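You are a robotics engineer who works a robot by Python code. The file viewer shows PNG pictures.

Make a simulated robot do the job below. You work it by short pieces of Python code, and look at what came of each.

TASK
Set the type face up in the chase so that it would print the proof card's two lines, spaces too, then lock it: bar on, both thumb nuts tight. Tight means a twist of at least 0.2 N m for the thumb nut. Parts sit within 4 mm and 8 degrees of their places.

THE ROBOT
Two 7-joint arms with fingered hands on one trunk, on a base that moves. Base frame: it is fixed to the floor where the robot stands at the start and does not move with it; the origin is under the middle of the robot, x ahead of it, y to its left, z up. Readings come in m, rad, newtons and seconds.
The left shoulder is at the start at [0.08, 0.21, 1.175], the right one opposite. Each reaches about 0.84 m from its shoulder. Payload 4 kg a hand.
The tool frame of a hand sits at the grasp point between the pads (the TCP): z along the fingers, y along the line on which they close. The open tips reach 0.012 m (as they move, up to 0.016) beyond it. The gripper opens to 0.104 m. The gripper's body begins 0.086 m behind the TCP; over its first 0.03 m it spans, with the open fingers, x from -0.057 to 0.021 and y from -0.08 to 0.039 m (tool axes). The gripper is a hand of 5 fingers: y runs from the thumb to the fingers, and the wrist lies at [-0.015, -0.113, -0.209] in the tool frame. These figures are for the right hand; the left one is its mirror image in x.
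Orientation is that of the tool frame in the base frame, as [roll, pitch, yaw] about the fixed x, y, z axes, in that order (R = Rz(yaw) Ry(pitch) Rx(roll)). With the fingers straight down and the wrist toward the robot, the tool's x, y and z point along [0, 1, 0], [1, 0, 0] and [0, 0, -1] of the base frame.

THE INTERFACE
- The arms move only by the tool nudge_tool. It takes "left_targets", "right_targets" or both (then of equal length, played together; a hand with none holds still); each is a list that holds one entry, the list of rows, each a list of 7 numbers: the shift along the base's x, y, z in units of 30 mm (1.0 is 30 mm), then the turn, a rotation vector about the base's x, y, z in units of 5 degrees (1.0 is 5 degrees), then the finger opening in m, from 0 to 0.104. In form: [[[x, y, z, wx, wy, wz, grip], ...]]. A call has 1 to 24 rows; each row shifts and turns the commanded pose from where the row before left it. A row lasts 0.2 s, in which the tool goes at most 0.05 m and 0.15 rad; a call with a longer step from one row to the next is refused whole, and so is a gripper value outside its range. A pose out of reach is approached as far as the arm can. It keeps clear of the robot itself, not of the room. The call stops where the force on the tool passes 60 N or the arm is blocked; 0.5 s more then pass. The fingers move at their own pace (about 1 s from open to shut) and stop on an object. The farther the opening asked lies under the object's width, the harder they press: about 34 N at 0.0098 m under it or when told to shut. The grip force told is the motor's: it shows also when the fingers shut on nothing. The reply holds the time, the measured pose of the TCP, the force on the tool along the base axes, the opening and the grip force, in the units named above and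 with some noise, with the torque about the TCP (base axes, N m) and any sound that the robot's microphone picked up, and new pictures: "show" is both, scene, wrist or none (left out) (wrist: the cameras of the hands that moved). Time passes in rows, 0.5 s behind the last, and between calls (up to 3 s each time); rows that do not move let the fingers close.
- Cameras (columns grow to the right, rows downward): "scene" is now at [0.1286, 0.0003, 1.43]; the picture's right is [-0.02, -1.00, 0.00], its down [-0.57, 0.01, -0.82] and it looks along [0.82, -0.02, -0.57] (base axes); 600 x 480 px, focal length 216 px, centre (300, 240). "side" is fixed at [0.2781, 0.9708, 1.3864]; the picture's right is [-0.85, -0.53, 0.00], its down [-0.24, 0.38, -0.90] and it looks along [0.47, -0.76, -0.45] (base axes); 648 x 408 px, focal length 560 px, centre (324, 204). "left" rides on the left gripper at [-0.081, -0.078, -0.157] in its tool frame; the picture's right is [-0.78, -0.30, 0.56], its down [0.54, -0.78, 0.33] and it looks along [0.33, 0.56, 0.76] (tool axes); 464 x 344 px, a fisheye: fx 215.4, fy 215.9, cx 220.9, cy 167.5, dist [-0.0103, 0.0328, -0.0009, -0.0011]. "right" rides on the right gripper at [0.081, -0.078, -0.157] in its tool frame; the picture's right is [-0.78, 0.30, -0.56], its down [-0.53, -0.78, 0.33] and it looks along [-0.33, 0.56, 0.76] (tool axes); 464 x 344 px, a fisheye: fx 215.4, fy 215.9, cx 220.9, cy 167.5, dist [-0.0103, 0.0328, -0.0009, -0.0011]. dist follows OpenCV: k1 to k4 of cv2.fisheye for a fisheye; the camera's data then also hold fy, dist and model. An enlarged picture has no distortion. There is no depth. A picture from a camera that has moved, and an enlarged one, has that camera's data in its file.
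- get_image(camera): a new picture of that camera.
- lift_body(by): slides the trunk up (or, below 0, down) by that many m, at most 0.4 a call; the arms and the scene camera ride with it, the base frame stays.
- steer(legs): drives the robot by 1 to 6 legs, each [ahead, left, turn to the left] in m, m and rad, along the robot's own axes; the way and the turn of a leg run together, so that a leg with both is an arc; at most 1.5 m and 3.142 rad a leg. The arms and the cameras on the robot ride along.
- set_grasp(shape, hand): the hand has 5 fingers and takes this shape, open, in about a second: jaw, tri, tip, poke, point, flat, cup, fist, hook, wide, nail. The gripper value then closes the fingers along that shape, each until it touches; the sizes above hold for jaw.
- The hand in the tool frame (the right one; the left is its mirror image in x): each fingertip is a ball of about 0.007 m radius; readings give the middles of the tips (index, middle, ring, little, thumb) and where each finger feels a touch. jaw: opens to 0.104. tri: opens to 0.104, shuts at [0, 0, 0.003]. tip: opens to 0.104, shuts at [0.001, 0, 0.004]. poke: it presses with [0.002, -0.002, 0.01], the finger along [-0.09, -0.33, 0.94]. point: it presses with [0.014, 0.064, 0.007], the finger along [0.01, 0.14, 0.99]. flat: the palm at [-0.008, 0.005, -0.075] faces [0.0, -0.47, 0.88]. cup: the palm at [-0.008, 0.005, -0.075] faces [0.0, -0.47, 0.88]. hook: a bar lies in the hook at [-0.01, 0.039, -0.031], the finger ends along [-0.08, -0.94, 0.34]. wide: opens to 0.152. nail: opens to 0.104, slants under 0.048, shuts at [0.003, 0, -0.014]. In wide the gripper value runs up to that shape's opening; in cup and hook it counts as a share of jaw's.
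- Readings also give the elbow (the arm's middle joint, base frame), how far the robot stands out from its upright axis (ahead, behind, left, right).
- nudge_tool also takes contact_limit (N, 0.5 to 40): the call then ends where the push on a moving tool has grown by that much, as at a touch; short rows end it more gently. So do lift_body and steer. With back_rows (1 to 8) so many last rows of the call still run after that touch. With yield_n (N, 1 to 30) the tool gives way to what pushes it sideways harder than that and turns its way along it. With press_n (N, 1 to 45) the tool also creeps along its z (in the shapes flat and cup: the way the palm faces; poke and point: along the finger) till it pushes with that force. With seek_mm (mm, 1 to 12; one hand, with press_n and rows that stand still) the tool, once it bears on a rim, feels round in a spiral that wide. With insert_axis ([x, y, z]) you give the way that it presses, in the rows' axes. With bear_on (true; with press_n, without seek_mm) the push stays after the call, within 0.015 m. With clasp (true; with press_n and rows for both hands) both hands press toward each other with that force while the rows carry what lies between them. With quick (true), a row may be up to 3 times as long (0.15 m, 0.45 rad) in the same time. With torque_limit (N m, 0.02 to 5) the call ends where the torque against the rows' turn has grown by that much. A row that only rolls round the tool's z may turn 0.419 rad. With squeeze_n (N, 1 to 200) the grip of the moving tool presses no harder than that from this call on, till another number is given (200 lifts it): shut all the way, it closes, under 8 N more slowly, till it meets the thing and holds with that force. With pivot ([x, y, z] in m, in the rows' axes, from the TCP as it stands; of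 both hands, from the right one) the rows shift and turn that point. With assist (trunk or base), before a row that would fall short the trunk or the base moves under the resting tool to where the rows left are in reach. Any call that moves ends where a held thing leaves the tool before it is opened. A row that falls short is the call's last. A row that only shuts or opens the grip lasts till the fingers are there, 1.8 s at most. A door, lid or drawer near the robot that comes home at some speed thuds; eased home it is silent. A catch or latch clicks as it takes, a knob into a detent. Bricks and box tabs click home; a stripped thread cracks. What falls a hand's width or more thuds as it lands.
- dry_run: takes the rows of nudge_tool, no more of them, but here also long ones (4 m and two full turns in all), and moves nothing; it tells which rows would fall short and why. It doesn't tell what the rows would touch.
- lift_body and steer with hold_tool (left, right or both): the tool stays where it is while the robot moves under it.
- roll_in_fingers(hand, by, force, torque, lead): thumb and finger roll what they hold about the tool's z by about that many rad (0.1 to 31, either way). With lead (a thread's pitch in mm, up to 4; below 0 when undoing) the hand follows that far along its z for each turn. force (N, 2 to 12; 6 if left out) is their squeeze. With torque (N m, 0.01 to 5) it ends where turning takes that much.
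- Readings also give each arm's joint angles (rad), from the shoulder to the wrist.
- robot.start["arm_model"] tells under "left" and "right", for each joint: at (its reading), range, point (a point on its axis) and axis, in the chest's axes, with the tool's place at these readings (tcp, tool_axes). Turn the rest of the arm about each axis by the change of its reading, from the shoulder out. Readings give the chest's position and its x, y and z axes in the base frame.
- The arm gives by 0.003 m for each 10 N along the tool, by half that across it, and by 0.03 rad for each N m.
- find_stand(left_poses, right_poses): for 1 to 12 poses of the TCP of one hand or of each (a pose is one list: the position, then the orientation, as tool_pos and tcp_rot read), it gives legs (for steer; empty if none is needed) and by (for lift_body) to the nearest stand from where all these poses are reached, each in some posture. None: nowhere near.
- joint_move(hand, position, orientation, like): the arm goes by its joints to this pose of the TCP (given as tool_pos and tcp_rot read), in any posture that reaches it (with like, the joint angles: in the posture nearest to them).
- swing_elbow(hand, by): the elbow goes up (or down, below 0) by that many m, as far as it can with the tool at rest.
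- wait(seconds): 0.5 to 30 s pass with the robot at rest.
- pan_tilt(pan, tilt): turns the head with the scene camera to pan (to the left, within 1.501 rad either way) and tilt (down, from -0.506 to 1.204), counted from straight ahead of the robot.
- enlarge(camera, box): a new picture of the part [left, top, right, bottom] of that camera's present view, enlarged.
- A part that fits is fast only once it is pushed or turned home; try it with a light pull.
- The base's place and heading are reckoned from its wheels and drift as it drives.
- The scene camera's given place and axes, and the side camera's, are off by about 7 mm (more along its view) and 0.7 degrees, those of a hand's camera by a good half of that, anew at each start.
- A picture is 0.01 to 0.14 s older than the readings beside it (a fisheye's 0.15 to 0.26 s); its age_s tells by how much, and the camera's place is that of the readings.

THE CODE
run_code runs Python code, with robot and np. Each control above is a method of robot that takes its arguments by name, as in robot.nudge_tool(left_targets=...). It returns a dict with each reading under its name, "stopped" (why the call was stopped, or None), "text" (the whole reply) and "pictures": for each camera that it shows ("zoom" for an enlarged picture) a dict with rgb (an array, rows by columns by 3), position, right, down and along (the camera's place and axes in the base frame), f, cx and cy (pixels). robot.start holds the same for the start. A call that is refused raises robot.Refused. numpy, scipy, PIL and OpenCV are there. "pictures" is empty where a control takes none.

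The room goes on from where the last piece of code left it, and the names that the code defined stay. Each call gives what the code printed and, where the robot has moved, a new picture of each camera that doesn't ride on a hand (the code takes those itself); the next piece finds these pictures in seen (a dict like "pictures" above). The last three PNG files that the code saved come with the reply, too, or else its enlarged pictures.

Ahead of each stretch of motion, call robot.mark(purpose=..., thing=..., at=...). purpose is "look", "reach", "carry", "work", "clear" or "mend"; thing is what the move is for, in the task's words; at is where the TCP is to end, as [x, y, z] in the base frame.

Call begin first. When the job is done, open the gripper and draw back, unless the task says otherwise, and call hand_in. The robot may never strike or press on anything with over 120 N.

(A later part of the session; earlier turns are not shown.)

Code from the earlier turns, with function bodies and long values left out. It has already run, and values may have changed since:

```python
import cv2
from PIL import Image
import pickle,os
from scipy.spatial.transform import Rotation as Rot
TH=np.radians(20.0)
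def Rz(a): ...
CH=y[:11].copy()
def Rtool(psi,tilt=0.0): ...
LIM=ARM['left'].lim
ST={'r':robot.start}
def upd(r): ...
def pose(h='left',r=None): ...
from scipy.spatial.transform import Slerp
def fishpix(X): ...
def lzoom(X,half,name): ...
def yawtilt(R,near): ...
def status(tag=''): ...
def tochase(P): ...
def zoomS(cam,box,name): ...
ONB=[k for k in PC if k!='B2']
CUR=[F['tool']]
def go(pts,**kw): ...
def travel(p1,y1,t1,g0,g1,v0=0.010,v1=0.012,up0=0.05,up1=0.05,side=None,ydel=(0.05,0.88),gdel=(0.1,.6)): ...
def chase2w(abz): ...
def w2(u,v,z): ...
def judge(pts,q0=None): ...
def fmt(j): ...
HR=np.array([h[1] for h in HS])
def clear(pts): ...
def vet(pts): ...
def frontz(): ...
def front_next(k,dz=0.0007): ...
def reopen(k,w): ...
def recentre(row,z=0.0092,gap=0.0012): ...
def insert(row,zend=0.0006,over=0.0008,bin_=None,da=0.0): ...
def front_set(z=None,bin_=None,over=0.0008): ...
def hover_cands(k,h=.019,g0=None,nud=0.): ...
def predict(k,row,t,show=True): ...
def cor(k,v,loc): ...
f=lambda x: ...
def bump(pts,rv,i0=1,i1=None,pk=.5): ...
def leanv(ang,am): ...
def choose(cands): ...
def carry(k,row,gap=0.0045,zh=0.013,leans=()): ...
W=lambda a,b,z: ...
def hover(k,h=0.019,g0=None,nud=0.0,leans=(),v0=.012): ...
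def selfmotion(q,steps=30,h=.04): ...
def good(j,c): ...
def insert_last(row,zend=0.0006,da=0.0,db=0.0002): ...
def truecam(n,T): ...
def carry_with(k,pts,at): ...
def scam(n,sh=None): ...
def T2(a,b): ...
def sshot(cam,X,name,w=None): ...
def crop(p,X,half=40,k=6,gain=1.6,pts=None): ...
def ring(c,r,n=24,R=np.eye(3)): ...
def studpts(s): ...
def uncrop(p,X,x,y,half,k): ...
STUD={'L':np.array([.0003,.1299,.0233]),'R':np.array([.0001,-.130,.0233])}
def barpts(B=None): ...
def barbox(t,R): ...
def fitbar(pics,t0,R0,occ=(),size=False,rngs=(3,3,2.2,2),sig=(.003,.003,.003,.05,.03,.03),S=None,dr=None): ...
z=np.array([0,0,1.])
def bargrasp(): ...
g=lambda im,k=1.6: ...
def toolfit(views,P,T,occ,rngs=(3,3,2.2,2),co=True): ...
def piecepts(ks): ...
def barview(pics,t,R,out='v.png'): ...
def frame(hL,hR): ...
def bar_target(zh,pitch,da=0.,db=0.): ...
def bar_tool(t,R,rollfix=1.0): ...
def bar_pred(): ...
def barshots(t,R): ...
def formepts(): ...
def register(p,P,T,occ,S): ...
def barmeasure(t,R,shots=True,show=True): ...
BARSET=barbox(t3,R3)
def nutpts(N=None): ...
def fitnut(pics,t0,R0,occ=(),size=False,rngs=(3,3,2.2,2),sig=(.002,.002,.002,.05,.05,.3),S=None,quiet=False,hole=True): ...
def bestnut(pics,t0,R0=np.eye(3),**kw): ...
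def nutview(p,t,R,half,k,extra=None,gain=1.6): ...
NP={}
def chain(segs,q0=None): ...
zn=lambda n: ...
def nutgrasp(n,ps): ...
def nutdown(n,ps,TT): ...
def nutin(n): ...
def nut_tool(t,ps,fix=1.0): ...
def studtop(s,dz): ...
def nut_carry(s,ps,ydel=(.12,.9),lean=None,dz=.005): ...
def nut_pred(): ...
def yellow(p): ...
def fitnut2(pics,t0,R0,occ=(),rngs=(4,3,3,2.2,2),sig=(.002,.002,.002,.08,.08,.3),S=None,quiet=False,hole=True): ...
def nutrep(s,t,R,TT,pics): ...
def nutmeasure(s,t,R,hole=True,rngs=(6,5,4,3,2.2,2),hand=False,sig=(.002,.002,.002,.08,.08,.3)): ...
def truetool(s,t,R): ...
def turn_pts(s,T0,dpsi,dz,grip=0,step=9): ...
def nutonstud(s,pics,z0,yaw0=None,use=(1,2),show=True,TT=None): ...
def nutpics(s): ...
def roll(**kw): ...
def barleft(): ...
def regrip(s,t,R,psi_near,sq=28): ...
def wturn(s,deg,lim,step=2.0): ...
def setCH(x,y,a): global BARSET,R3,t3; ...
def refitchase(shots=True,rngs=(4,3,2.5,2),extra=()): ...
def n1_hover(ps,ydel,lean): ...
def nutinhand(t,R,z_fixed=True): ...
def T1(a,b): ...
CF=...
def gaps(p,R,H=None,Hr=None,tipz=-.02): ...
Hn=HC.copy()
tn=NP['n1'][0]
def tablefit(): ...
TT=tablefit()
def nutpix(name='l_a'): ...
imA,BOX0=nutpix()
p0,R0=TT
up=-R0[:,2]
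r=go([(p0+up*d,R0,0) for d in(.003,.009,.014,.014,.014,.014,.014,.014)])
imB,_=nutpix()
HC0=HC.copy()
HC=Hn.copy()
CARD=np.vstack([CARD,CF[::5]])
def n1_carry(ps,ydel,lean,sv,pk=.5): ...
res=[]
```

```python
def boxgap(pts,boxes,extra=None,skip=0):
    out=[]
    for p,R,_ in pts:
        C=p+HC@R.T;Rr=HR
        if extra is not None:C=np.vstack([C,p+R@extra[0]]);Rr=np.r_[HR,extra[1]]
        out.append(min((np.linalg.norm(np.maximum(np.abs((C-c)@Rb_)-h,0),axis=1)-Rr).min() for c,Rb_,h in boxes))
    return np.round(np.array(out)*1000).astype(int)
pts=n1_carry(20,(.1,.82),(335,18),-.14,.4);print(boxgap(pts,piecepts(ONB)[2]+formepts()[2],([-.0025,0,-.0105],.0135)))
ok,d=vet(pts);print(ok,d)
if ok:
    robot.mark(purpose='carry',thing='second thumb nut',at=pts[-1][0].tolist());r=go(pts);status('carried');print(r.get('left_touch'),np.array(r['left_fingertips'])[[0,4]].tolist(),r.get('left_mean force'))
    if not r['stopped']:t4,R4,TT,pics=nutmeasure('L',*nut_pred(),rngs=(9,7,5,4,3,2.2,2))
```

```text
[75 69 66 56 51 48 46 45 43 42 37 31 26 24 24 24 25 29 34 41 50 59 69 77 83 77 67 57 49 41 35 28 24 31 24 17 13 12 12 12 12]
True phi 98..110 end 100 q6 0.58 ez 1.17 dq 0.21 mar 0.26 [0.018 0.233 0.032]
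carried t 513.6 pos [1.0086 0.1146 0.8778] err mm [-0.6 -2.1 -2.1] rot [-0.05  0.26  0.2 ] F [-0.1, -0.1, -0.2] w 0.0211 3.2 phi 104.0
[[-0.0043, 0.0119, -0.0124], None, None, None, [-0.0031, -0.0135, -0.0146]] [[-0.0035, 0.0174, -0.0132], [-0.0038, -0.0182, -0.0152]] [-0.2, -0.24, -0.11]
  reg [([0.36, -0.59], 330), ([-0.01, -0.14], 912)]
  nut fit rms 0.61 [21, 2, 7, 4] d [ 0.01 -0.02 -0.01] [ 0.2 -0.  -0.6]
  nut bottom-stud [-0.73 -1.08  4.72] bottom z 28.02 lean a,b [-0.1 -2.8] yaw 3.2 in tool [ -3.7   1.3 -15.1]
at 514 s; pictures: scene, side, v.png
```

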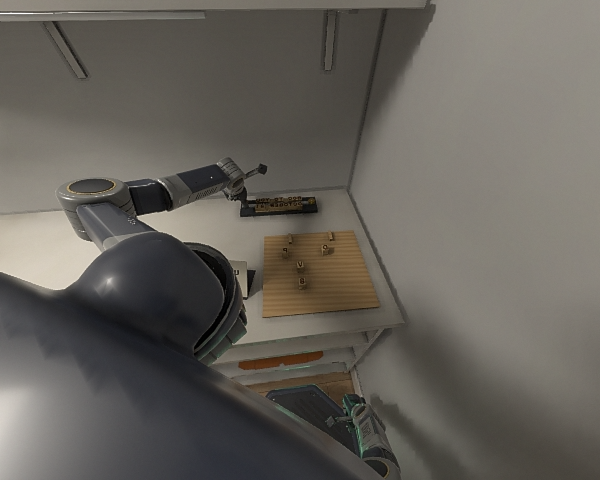

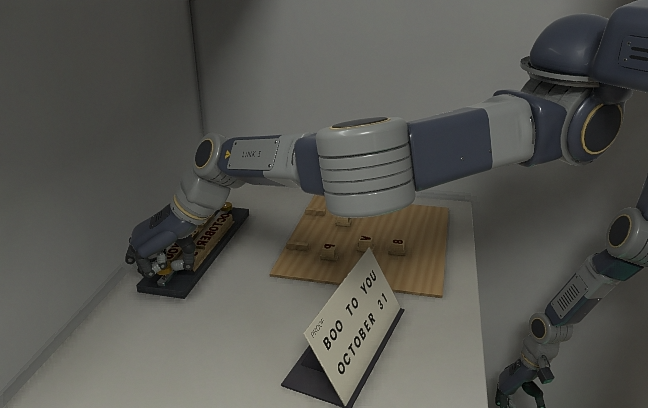

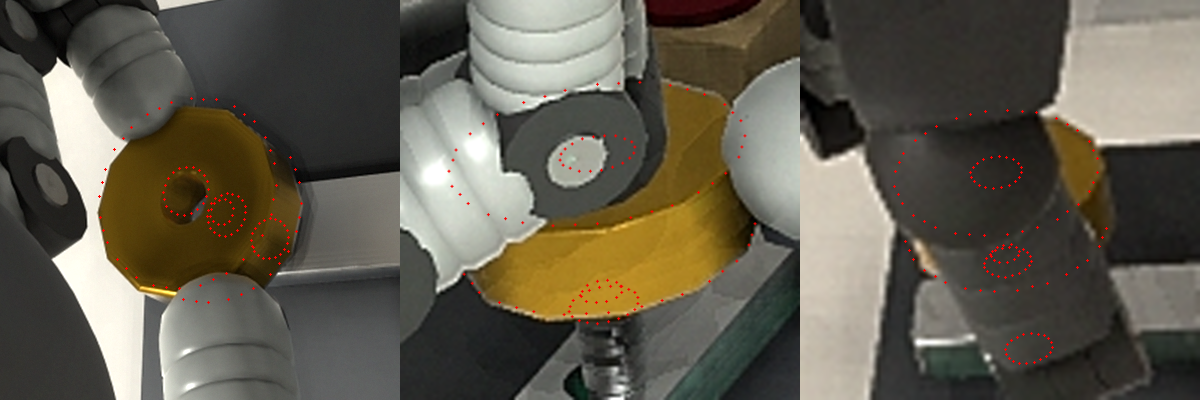

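```python
def spheres(r=None,dT=None):
    r=r or ST['r'];p,R=dT or pose('left',r);ft=np.array(r['left_fingertips']);S=[];nail=ft[0][2]<-.006
    def chain(c,segs,r0):
        S.append((c,r0))
        for d,L,r1 in segs:
            d=np.array(d)/np.linalg.norm(d)
            for s in np.arange(0.003,L+1e-4,0.003):S.append((c+d*s,r0+(r1-r0)*s/L))
            c=c+d*L;r0=r1
    if nail:
        chain(ft[0],[((0,1,-.1),.016,.009),((0,.75,-.65),.02,.0095),((0,-.1,-1),.04,.011)],.0078)
        chain(ft[4],[((0,-.87,-.5),.02,.0115),((0,-.1,-1),.036,.013),((0,.2,-1),.03,.018)],.0088)
    else:
        chain(ft[0],[((0,.55,-.83),.017,.0095),((0,.25,-.97),.02,.0095),((0,0,-1),.04,.011)],.0078)
        chain(ft[4],[((0,-.5,-.87),.02,.0115),((0,-.25,-.97),.036,.012),((0,-.1,-1),.03,.018)],.0095)
    for i in(1,2,3):
        if ft[i][2]<-.03:chain(ft[i],[((0,.25,.95),.018,.009),((0,1,0.25),.024,.01)],.008)
        else:chain(ft[i],[((0,.55,-.83),.017,.0095),((0,.25,-.97),.02,.0095),((0,0,-1),.04,.011)],.0078)
    return np.array([p+R@c for c,_ in S]),np.array([a for _,a in S])
def handreg(s,t):
    sg=1 if s=='L' else -1;lzoom(t-z*.004,34,'l_n1');lzoom(chase2w([0,sg*.085,.015]),55,'l_n2');lzoom(chase2w([0,sg*.02,.015]),45,'l_n3')
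    for n in '123':os.remove('l_n%s.png'%n)
    P,T,B=formepts();occ=B+BARSET+[(t-z*.0045,np.eye(3),np.array([.0135,.0135,.006]))]
    return toolfit(['l_n2','l_n1','l_n3'],P,T,occ,rngs=(4,3,3,2.2,2))
def nutall(s,t,R,pics,sig=(.002,.002,.002,.08,.08,.3)):
    TT=handreg(s,t);pics=[(truecam('l_n1',TT),True,1.)]+list(pics[1:]);B=formepts()[2];S=spheres(dT=TT)
    res=[fitnut2(pics,t,R@Rz(np.radians(a)),occ=B,S=S,rngs=(8,6,4,3,2.2,2),quiet=True,sig=sig) for a in(0,10,20)];b=min(res,key=lambda r_:r_[2]/r_[3]**.5)
    t,R,rms,n=fitnut2(pics,b[0],b[1],occ=B,S=S,sig=sig);nutrep(s,t,R,TT,pics);return t,R,TT,pics
t4,R4,TT,pics=nutall('L',t4,R4,pics)
```

```text
tool fit rms 0.74 [316, 8, 437] d [ 1.7 -0.2 -0.4] [0.02 0.02 0.01] true-aim [-0.7 -2.2 -1.2] [0.07 0.27 0.33]
  nut fit rms 0.51 [9, 14, 10, 21, 9, 4] d [-0.    0.01 -0.01] [-0.   0.3  0.5]
  nut bottom-stud [-0.39 -1.52  4.35] bottom z 27.65 lean a,b [ 0.3 -2.8] yaw 1.7 in tool [ -3.    0.3 -15.1]
at 514 s; pictures: v.png
```

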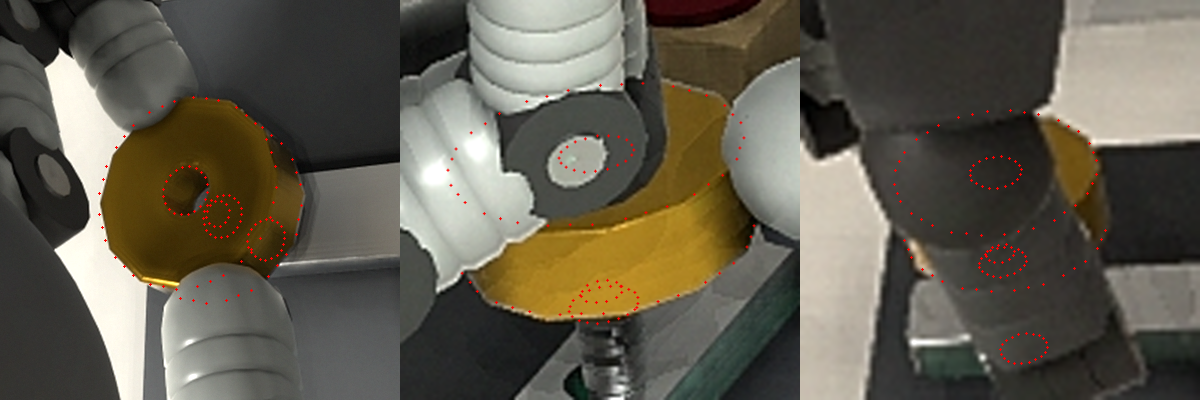

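```python
NH=dict(t=t4,R=R4,tool=TT);CUR[0]=TT
pts=[(*nut_tool(studtop('L',dz),20,fix=.75),0) for dz in(.0035,.0022,.0008,-.0008,-.0025,-.0042,-.0056,-.0068,-.0078,-.0086)];pts+=[pts[-1]]*2
print(boxgap(pts[-1:],formepts()[2]+BARSET))
r=go(pts,contact_limit=2.0);status('on stud');print(r.get('left_touch'),np.array(r['left_fingertips'])[[0,4]].tolist(),r.get('left_mean force'))
t4,R4=nut_pred();pics=nutpics('L');t4,R4,TT,pics=nutall('L',t4,R4,pics)
```

```text
[5]
STOPPED stopped in row 10 (left hand): the force on the tool changed by as much as was asked; the commanded pose now lies on the row's line, as far along as the tool got
on stud t 516.0 pos [1.01   0.1161 0.866 ] err mm [1.  0.4 0.3] rot [-0.19 -0.11 -0.  ] F [-1.9, -0.7, -0.1] w 0.0213 2.9 phi 104.0
[[-0.0042, 0.0112, -0.0134], None, None, None, [-0.0021, -0.0131, -0.015]] [[-0.003, 0.0167, -0.0139], [-0.0038, -0.0182, -0.0152]] None
  reg [([-0.12, 0.3], 292), ([-0.05, -0.26], 853)]
  tool fit rms 0.82 [360, 429] d [ 1.2 -2.1 -0.1] [ 0.04  0.03 -0.  ] true-aim [-0.9 -0.7  1.4] [ 0.17  0.06 -0.09]
  nut fit rms 0.32 [9, 13, 10, 19, 7, 2] d [-0.01 -0.01  0.01] [ 0.2 -0.1 -0. ]
  nut bottom-stud [-0.    0.25 -6.39] bottom z 16.91 lean a,b [-1.7 -3. ] yaw 0.6 in tool [ -2.9   0.  -15.6]
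at 516 s; pictures: scene, side, v.png
```

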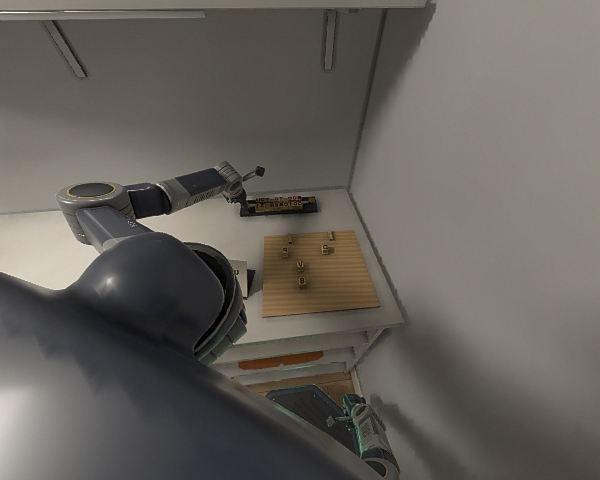

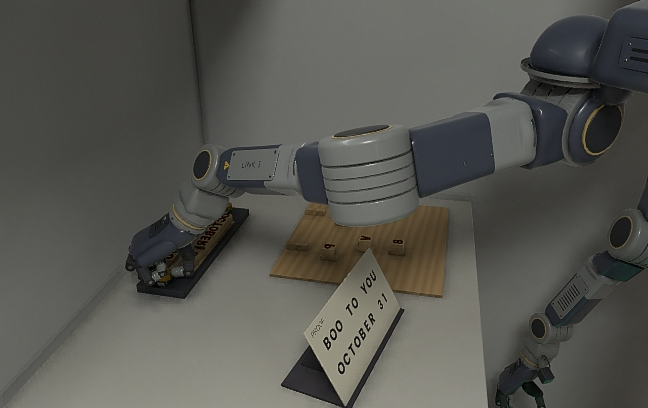

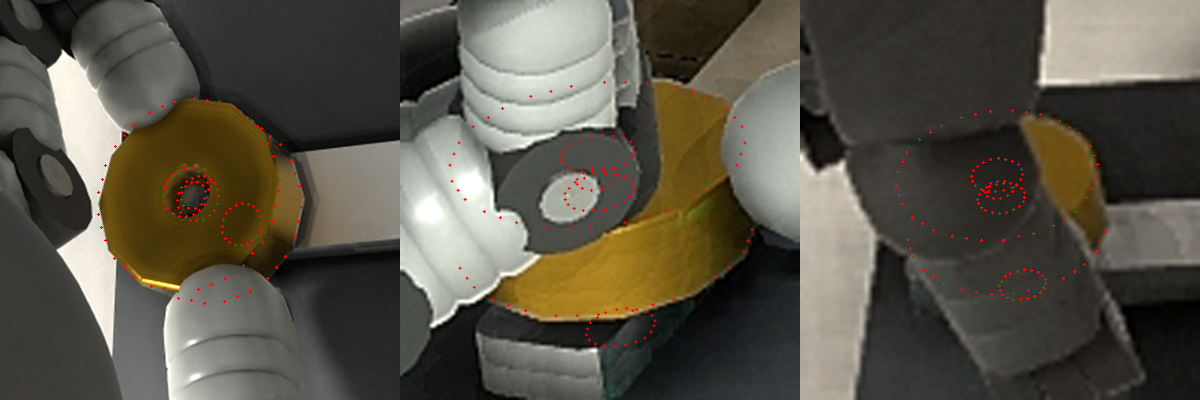

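```python
CUR[0]=TT;GR=0.032
pts=turn_pts('L',TT,-21,(-.0009,-.0002));pA,RA,_=pts[-1]
R1=Rtool(CH[2],0);p1=chase2w([*STUD['L'][:2],.0254])-R1@np.array([-.0028,-.0005,-.0145-.0036]);print(np.round(tochase(pA)*1000,1),np.round(tochase(p1)*1000,1))
robot.mark(purpose='work',thing='second thumb nut',at=p1.tolist());r=go(pts+[pts[-1]],torque_limit=.12);status('turned');print(r.get('left_touch'),r['left_moment'])
if not r['stopped']:
    c0=pA+RA@[-.003,0,-.0145];c1=p1+R1@[-.003,0,-.0145];S_=Slerp([0,1],Rot.from_matrix([RA,R1]))
    pts=[(pA,RA,GR)]+[(c0+(c1-c0)*a-S_(a).as_matrix()@[-.003,0,-.0145],S_(a).as_matrix(),GR) for a in(.35,.8,1,1,1,1)]
    r=go(pts);status('regrip');print(r.get('left_touch'),np.array(r['left_fingertips'])[[0,4]].tolist())
    pics=nutpics('L');t4,R4,TT,pics=nutall('L',chase2w([*STUD['L'][:2],.0254]),Rz(TH),pics,sig=(.0003,.0003,.002,.03,.03,.3))
```

```text
[ -0.3 130.5   8.9] [  0.8 132.7   7.3]
turned t 517.1 pos [1.0099 0.1173 0.8684] err mm [0.3 1.5 2.1] rot [0.02 0.13 0.23] F [0.3, 0.3, 0.5] w 0.0213 2.8 phi 100.0
[[-0.0035, 0.0134, -0.0134], None, None, None, [-0.0041, -0.0135, -0.015]] [0.02, 0.01, 0.02]
regrip t 519.3 pos [1.0109 0.1194 0.865 ] err mm [0.2 1.3 0.3] rot [-0.5   0.05 -0.17] F [0.4, -0.9, 0.2] w 0.0315 0.1 phi 104.0
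None [[-0.0025, 0.0228, -0.0143], [-0.0023, -0.0236, -0.0152]]
  reg [([0.04, 0.43], 285), ([0.04, -0.22], 848)]
  tool fit rms 0.82 [308, 338] d [ 1.2 -1.1  0.9] [0.03 0.04 0.03] true-aim [ 0.4  0.2 -0.6] [-0.37  0.   -0.12]
  nut fit rms 0.54 [17, 13, 10, 20, 11, 10, 13, 3, 6] d [-0.03 -0.03  0.03] [ 0.4 -0.3  0.2]
  nut bottom-stud [ 0.1   0.14 -6.52] bottom z 16.78 lean a,b [-1.6 -2.8] yaw 13.1 in tool [ -3.3  -1.1 -19.1]
at 519 s; pictures: scene, side, v.png
```

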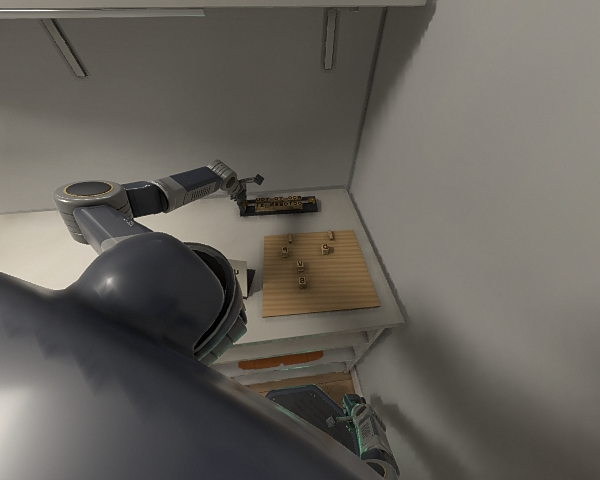

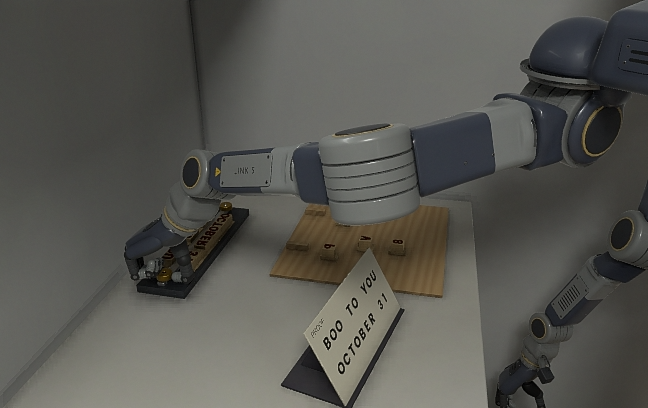

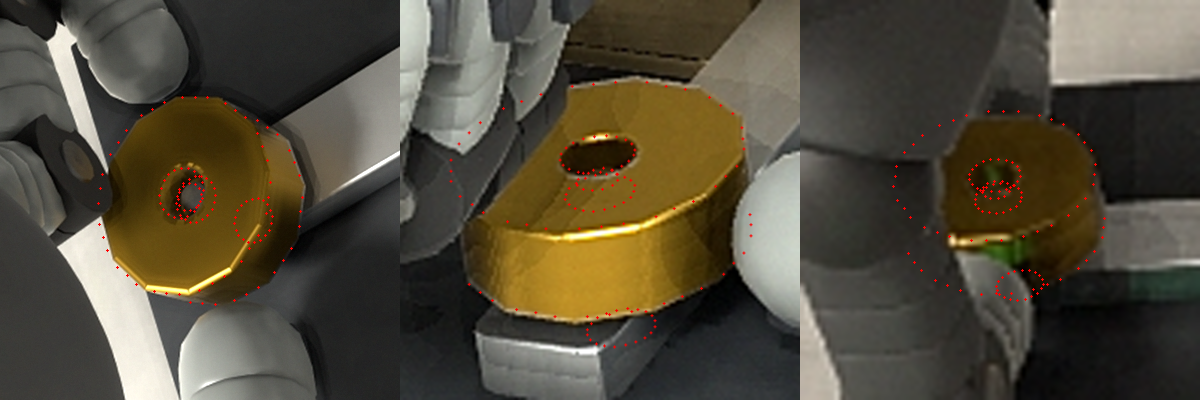

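```python
r=roll(by=6.3,lead=1.0,torque=0.06,force=6)
pics=nutpics('L');t4,R4,TT,pics=nutall('L',chase2w([*STUD['L'][:2],.0246]),Rz(TH),pics,sig=(.0003,.0003,.002,.03,.03,.3))
```

```text
['t: 547.9', 'fingers rolled: 6.266', 'strokes: 13'] None
  w 0.0292 0.0 tips [[-0.0046, 0.0215, -0.014], [0.0, -0.0234, -0.0146]] None tool [  1.9 131.8   6.3] psi -1.3 [-0.3, 0.6, -0.3] [0.01, 0.01, -0.01]
  reg [([0.07, 0.37], 277), ([0.01, -0.26], 849)]
  tool fit rms 0.87 [304, 340] d [ 2. -1.  0.] [ 0.11 -0.    0.07] true-aim [-0.9  0.1 -0.1] [0.21 0.   0.1 ]
  nut fit rms 0.59 [13, 13, 10, 23, 7, 10, 11, 8, 5] d [-0.02 -0.02  0.  ] [ 0.3 -0.1  0.2]
  nut bottom-stud [-0.06  0.19 -7.79] bottom z 15.51 lean a,b [-0.9 -2.4] yaw 25.3 in tool [ -2.6  -1.1 -18.3]
at 548 s; pictures: scene, side, v.png
```

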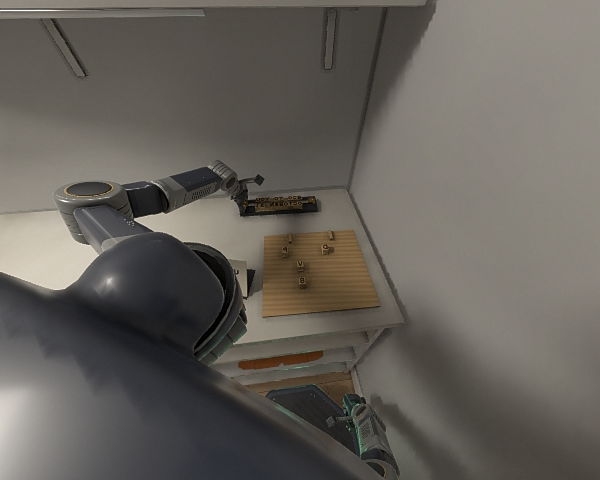

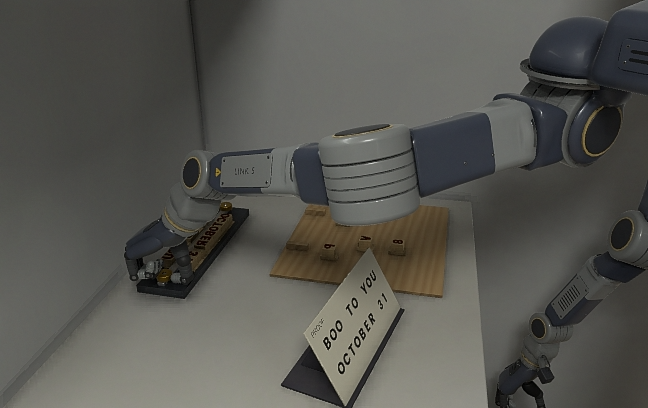

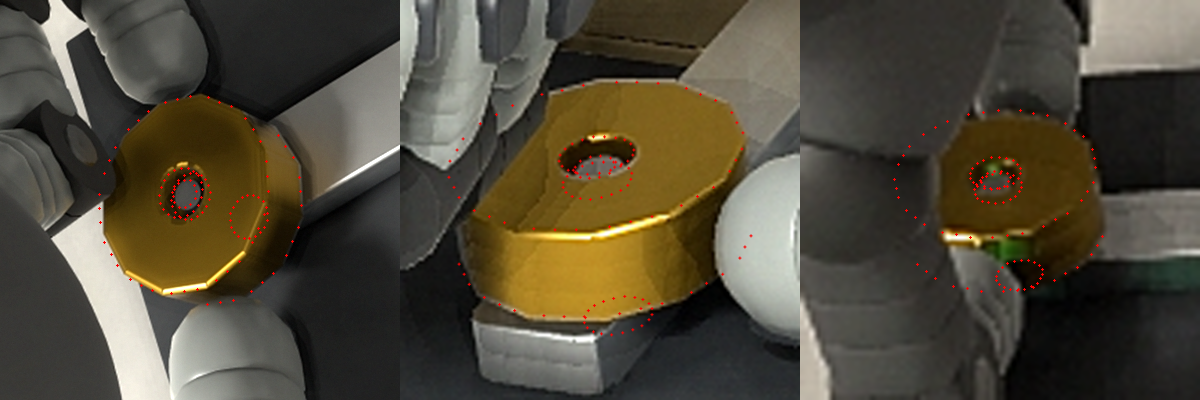

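```python
r=roll(by=16,lead=1.0,torque=0.30,force=6)
NUTON=[-.13,.13];_=refitchase();imc=np.array(Image.open('v.png'));Image.fromarray(imc).save('v2.png')
pics=nutpics('L');t4,R4,TT,pics=nutall('L',chase2w([*STUD['L'][:2],.0228]),Rz(TH),pics,sig=(.0003,.0003,.002,.03,.03,.3))
```

```text
['t: 626.4', 'fingers rolled: 7.994', 'strokes: 15', 'stopped: it turns too hard, or the strokes slip, at about 0.15 N m'] it turns too hard, or the strokes slip, at about 0.15 N m
  w 0.0417 0.1 tips [[-0.001, 0.0276, -0.0138], [-0.0003, -0.0283, -0.015]] None tool [ -1.3 151.7   8.2] psi 19.2 [-0.4, 0.3, 0.4] [-0.01, -0.03, 0.01]
  chase rms 0.51 [363, 392, 946] moved [ 0.7 -0.5] -0.33 total [-2.5 -3.3] -2.03
  reg [([0.56, 0.4], 293), ([-0.03, 0.13], 837)]
  tool fit rms 0.84 [327, 9, 389] d [-0.2 -0.   0.6] [ 0.07  0.04 -0.67] true-aim [-0.3  0.2  0.3] [ 0.23  0.03 -0.67]
  nut fit rms 0.55 [32, 20, 15, 18, 13, 9, 22, 16, 11] d [-0.01 -0.01  0.02] [0.1 0.  0.2]
  nut bottom-stud [-0.21  0.1  -9.52] bottom z 13.78 lean a,b [ 0.4 -0.6] yaw 10.5 in tool [-22.4  -4.5 -14.2]
at 626 s; pictures: scene, side, v2.png, v.png
```

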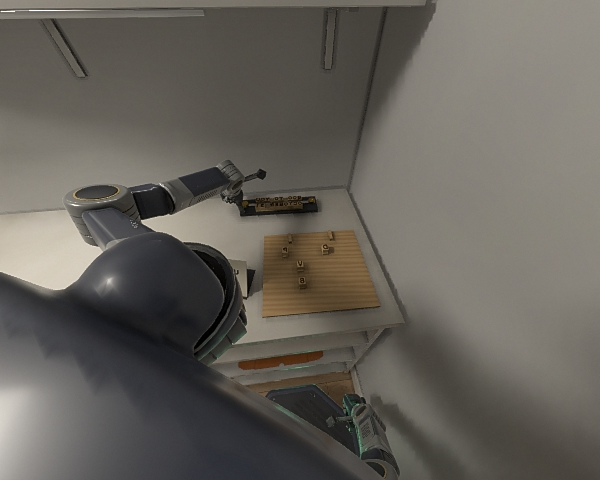

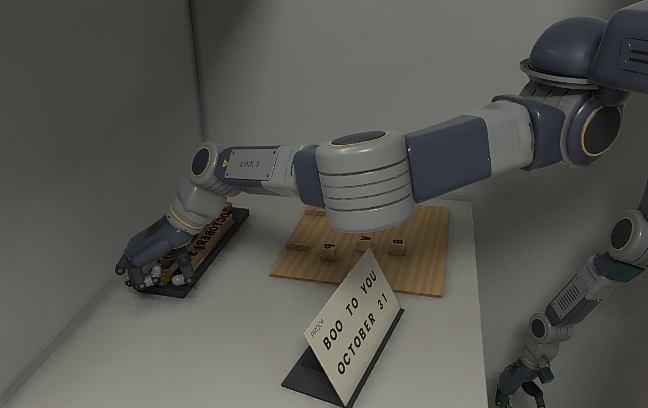

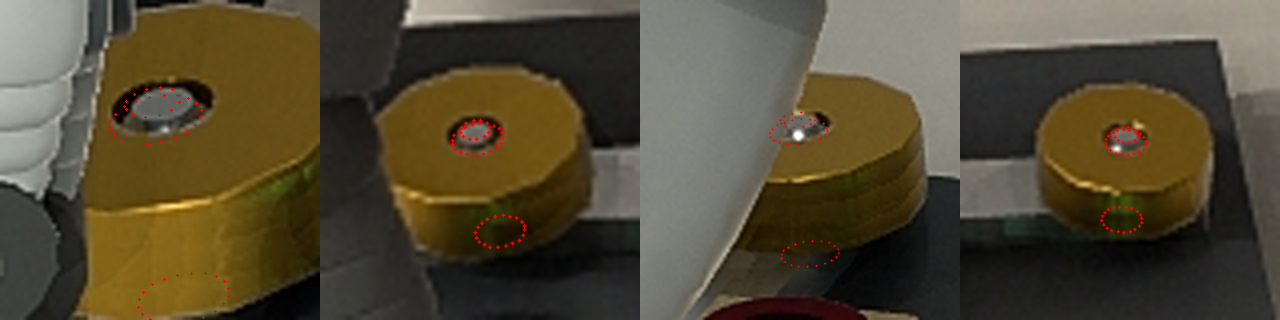

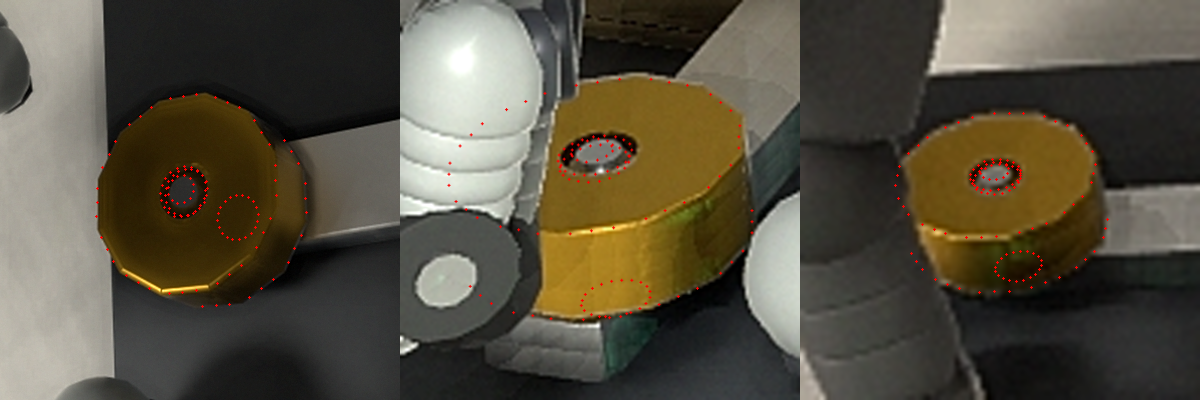

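```python
NL=[t4.copy(),R4.copy()];CUR[0]=pose();ST['yaw']=yawtilt(CUR[0][1],TH)[0];p0,R0=CUR[0]
R1=Rtool(CH[2]+np.radians(19),0);p1=chase2w([*STUD['L'][:2],.0228+.018]);gw=0.0417
pts=[(p0+z*.008,R0,gw),(p0+(p1-p0)*[.3,.3,.7],R1,gw),(p0+(p1-p0)*[.8,.8,.97],R1,gw),(p1,R1,gw)]
print(vet(pts));robot.mark(purpose='reach',thing='second thumb nut',at=chase2w([*STUD['L'][:2],.024]).tolist());r=go(pts);status('up')
r=upd(robot.set_grasp(shape='tri',hand='left'));print(r['left_gripper_width'],r['left_fingertips'],r['stopped'],r['left_wrist_force'],r.get('left_touch'))
HC=HC0.copy()
```

```text
(np.True_, 'phi 99..99 end 99 q6 0.96 ez 1.16 dq 0.04 mar 0.43 [0.185 0.3   0.029]')
up t 627.6 pos [1.0109 0.1153 0.8996] err mm [-0.4  0.2  1.4] rot [0.05 0.22 0.02] F [0.5, 0.2, 0.2] w 0.0417 0.0 phi 100.0
0.094 [[-0.0079, 0.0582, 0.0034], [0.009, 0.054, 0.0042], [0.0252, -0.0069, -0.0552], [0.0356, -0.0078, -0.0624], [-0.0025, -0.0579, 0.0024]] None [0.2, 0.3, 0.7] None
at 629 s; pictures: scene, side
```

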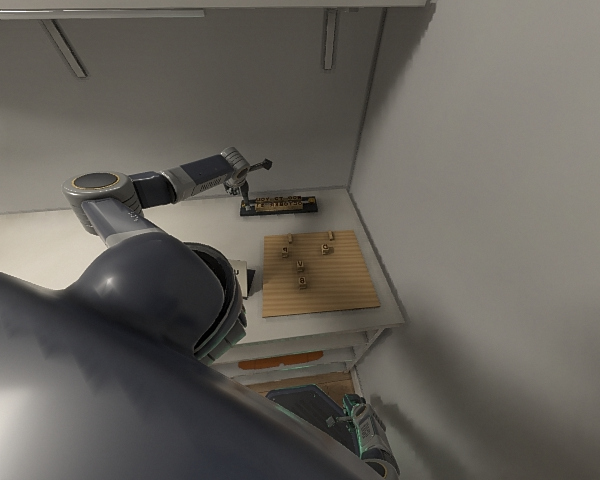

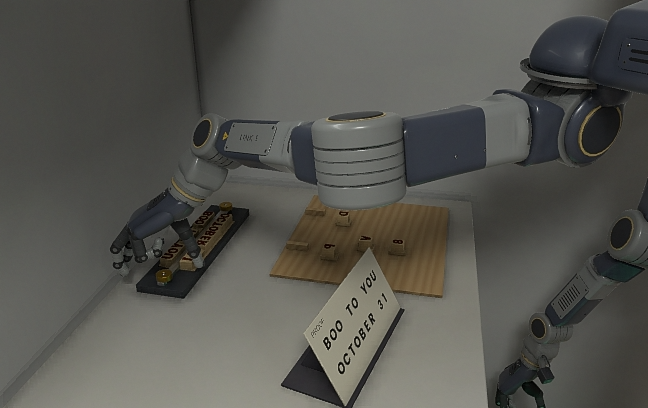

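```python
def tri_pose(s,psi,ztop=.0228):
    R1=Rtool(CH[2]+np.radians(psi),0);return chase2w([*STUD[s][:2],ztop])-R1@np.array([0.0005,0.0008,0.0008]),R1
GT=0.035;p0,R0=CUR[0];p1,R1=tri_pose('L',19)
pts=[(p0,R0,GT)][:0]+[(p0+(p1-p0)*a,R1,GT) for a in(.02,.08,.2,.45,.75,.95,1,1,1,1)];print(vet(pts))
r=go(pts,contact_limit=4);status('around');print(r['left_fingertips'],r.get('left_touch'))
pics=nutpics('L');t4,R4,TT,pics=nutall('L',*NL,pics,sig=(.0002,.0002,.001,.01,.01,.3))
```

```text
(np.True_, 'phi 99..99 end 99 q6 1.00 ez 1.17 dq 0.01 mar 0.47 [0.196 0.3   0.037]')
around t 634.1 pos [1.0106 0.1147 0.8803] err mm [-0.1  0.4 -0.7] rot [0.05 0.22 0.02] F [0.3, -0.7, 0.2] w 0.0359 0.1 phi 100.0
[[-0.0092, 0.0248, 0.0039], [0.0089, 0.0247, 0.0042], [0.0251, -0.0062, -0.0547], [0.0357, -0.0076, -0.0612], [0.0, -0.026, 0.0032]] None
  reg [([0.84, 0.72], 266), ([-0.14, 0.28], 853)]
  tool fit rms 0.74 [319, 418] d [ 1.8 -1.2  0.4] [-0.06  0.01 -0.06] true-aim [ 0.2  0.  -0.7] [0.15 0.15 0.02]
  nut fit rms 0.61 [21, 20, 15, 34, 20, 15, 11, 6] d [-0.02 -0.05  0.03] [0.2 0.2 0.6]
  nut bottom-stud [-0.34  0.05 -9.29] bottom z 14.01 lean a,b [ 1.3 -1.4] yaw 11.2 in tool [ 0.5  0.4 -0.1]
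at 634 s; pictures: scene, side, v.png
```

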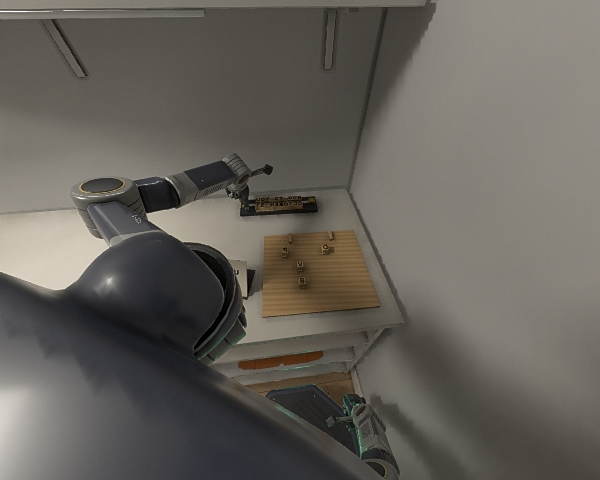

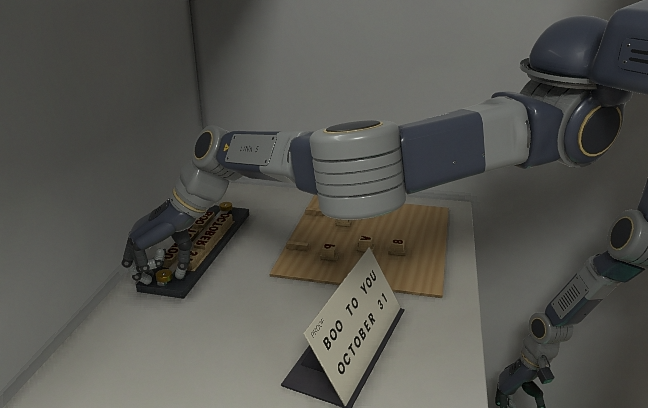

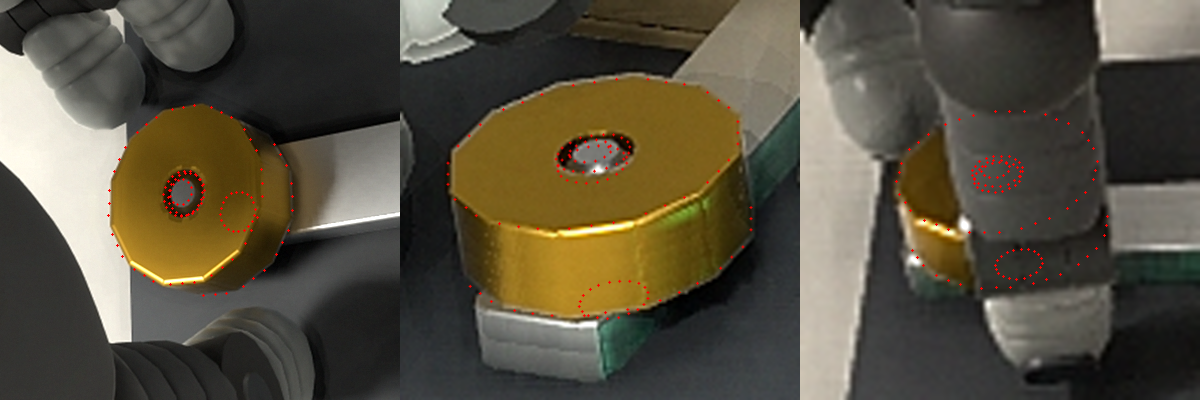

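```python
T0=ST['aim'][:2];CUR[0]=T0
r=go([(*T0,0.0)],squeeze_n=30);status('pinched');print(r.get('left_touch'),np.array(r['left_fingertips'])[[0,1,4]].tolist(),r['left_moment'])
def wturn(s,deg,lim,step=2.0,hold=2):
    T0=CUR[0];c=chase2w(STUD[s]);pts=[]
    for a in np.arange(step,deg+.01,step):
        D=Rz(np.radians(-a));pts.append((c+D@(T0[0]-c),D@T0[1],0))
    pts+=[pts[-1]]*hold;ok,d=vet(pts)
    if not ok:print(d);return
    robot.mark(purpose='work',thing='thumb nut',at=pts[-1][0].tolist());r=go(pts,torque_limit=lim);twist(s);return r
def twist(s):
    r=ST['r'];p,R=pose();c=chase2w(STUD[s]);F_=np.array(r.get('left_mean force') or r['left_wrist_force']);M=np.array(r['left_moment'])+np.cross(p-c,F_)
    print('t',r['t'],'psi',round(np.degrees(yawtilt(R,ST['yaw'])[0]-CH[2]),1),'tool',np.round(tochase(p)*1000,1),'F',F_,'M',r['left_moment'],'about stud',round(M[2],3),'w',r['left_gripper_width'],r['left_gripper_force'],'\n  touch',r.get('left_touch'),'\n  tips',np.array(r['left_fingertips'])[[0,1,4]].tolist(),[l for l in r['text'].split('\n') if not l.startswith(('left_','right_','chest','trunk','robot x','stands','head','left joints','t:'))])
tc=r.get('left_touch')
if tc and all(tc[i] is not None for i in(0,1,4)):
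    r=wturn('L',16,0.28)
pics=nutpics('L');t5,R5,TT5,pics=nutall('L',t4,R4,pics,sig=(.001,.001,.0005,.01,.01,.3))
```

```text
pinched t 635.8 pos [1.0091 0.1115 0.8812] err mm [-0.4 -3.1  0.2] rot [ 0.18 -0.05 -0.44] F [0.5, -2.9, 0.0] w 0.0145 30.1 phi 100.0
[[-0.0057, 0.0081, 0.0031], [0.0137, 0.0113, 0.0099], None, None, [0.0022, -0.0112, 0.0019]] [[-0.0095, 0.0102, 0.0035], [0.0129, 0.015, 0.003], [0.0042, -0.0157, 0.0021]] [0.18, -0.11, -0.2]
t 638.2 psi 3.1 tool [ -1.5 128.9  23.7] F [-1.56 -1.77  0.35] M [-0.01, -0.07, -0.07] about stud -0.07 w 0.0149 30.0 
  touch [[-0.0052, 0.0107, 0.0036], [0.009, 0.0107, 0.0031], None, None, [-0.0034, -0.0111, 0.0017]] 
  tips [[-0.0084, 0.014, 0.0031], [0.0105, 0.0124, 0.0031], [-0.0026, -0.0158, 0.0022]] []
  reg [([0.9, 0.7], 305), ([0.07, 0.33], 850)]
  tool fit rms 0.79 [283, 7, 347] d [ 1.6 -0.7 -1.1] [ 0.05  0.1  -0.07] true-aim [ 0.2 -1.2 -0.7] [ 0.16  0.34 -0.  ]
  nut fit rms 0.57 [13, 19, 7, 18, 19, 10, 9] d [-0.09 -0.04  0.09] [ 0.3 -0.  -1.6]
  nut bottom-stud [-0.35  0.06 -9.2 ] bottom z 14.1 lean a,b [ 0.8 -2. ] yaw 13.0 in tool [ 1.5  0.8 -0.2]
at 638 s; pictures: scene, side, v.png
```

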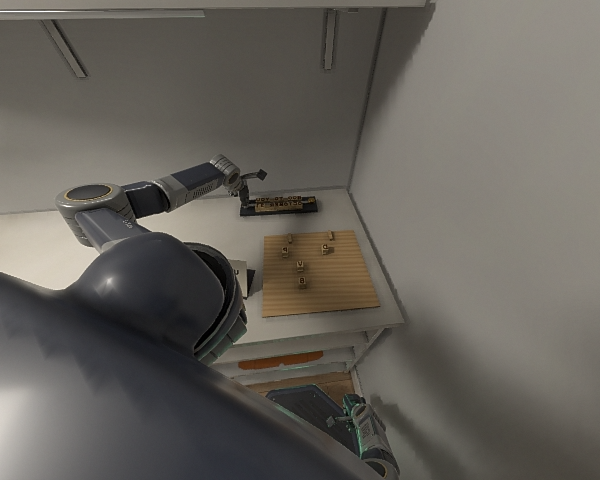

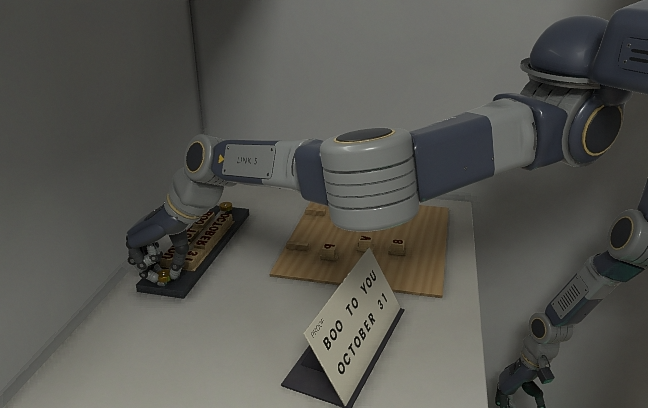

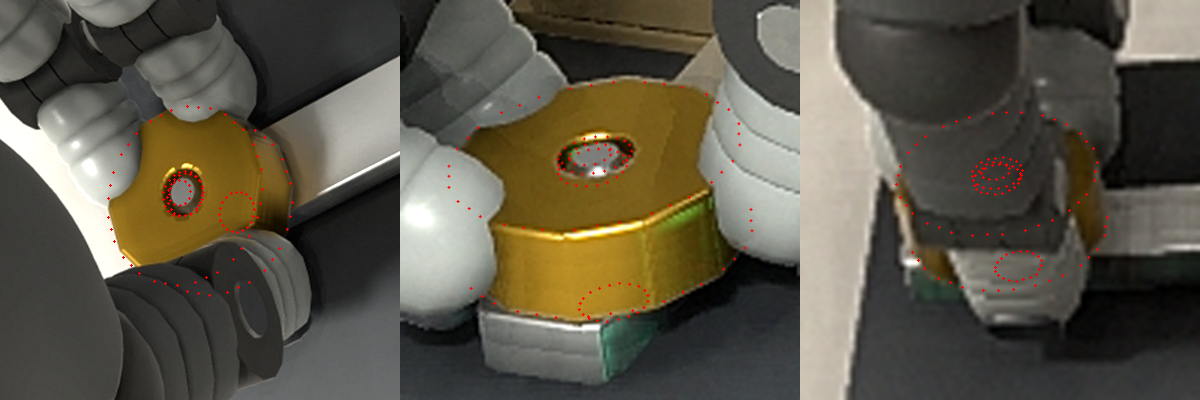

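```python
T0=CUR[0];r=go([(*T0,0.0)]*4,squeeze_n=15);twist('L')
pics=nutpics('L');t5,R5,TT5,pics=nutall('L',t4,R4,pics,sig=(.001,.001,.0005,.01,.01,.3))
```

```text
t 639.5 psi 3.4 tool [ -1.4 129.2  24. ] F [-1.01 -2.14  0.5 ] M [0.02, -0.03, 0.11] about stud 0.112 w 0.0158 14.7 
  touch [[-0.0067, 0.0109, 0.004], [0.0071, 0.011, 0.0025], None, None, [-0.0014, -0.011, 0.0029]] 
  tips [[-0.0085, 0.0139, 0.0046], [0.01, 0.0129, 0.0031], [-0.0022, -0.0161, 0.0026]] []
  reg [([0.84, 0.72], 307), ([-0.0, 0.27], 850)]
  tool fit rms 0.80 [276, 342] d [ 0.7  0.6 -0.5] [ 0.01  0.09 -0.01] true-aim [-0.  -0.7 -0.3] [0.3  0.36 0.41]
  nut fit rms 0.59 [16, 20, 11, 20, 19, 10, 7] d [ 0.02  0.02 -0.04] [ 0.1 -0.1  4.3]
  nut bottom-stud [-0.37  0.1  -9.25] bottom z 14.05 lean a,b [ 0.9 -2. ] yaw 16.6 in tool [0.9 0.8 0.2]
at 639 s; pictures: scene, side, v.png
```

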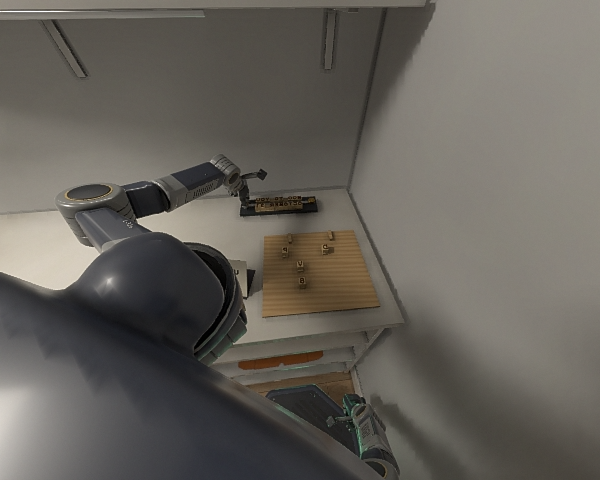

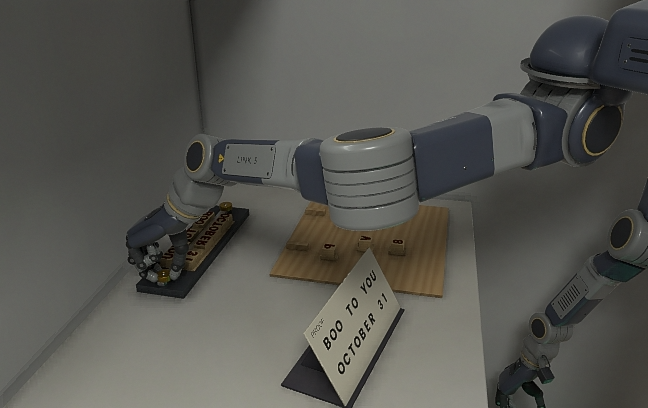

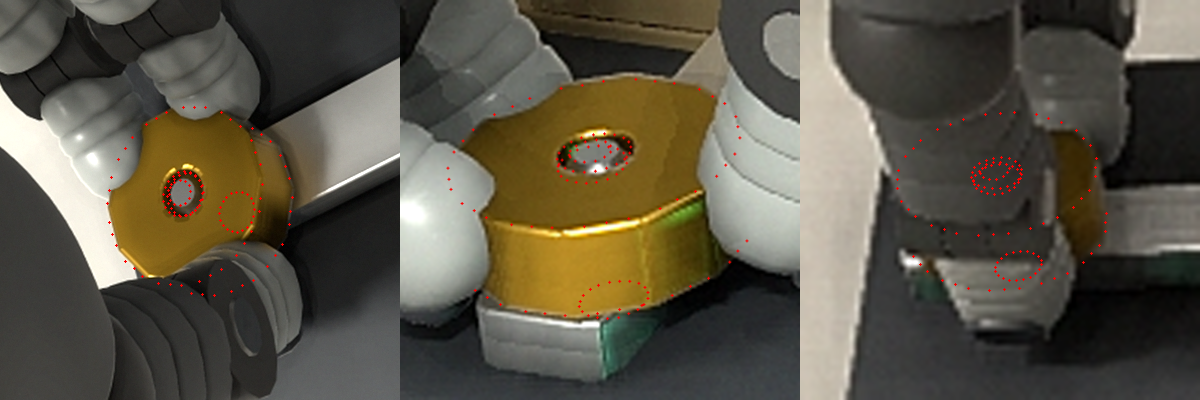

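```python
imA=pics[1][0]
r=wturn('L',18,0.17)
pics=nutpics('L');t5,R5,TT5,pics=nutall('L',t4,R4,pics,sig=(.001,.001,.0005,.01,.01,.3))
```

```text
t 641.8 psi -14.8 tool [ -1.1 130.   23.4] F [-1.65 -1.93  0.16] M [0.01, -0.02, 0.13] about stud 0.132 w 0.0156 14.9 
  touch [[-0.0064, 0.0108, 0.0037], [0.0063, 0.0105, 0.0025], None, None, [-0.0001, -0.0116, 0.0032]] 
  tips [[-0.0085, 0.0139, 0.0046], [0.0094, 0.0125, 0.0025], [-0.0007, -0.0175, 0.003]] []
  reg [([0.63, 0.72], 326), ([-0.01, 0.2], 840)]
  tool fit rms 0.79 [341, 370] d [ 1.4 -0.2 -0.6] [-0.02  0.04  0.16] true-aim [-0.  -0.6 -0.1] [0.23 0.16 0.41]
  nut fit rms 0.62 [15, 20, 10, 16, 19, 12, 11, 12, 6] d [-0.01 -0.01  0.02] [ 0.3 -0.3 -0.9]
  nut bottom-stud [-0.2  -0.11 -9.33] bottom z 13.97 lean a,b [ 0.6 -2. ] yaw 26.6 in tool [0.7 0.9 0.5]
at 642 s; pictures: scene, side, v.png
```

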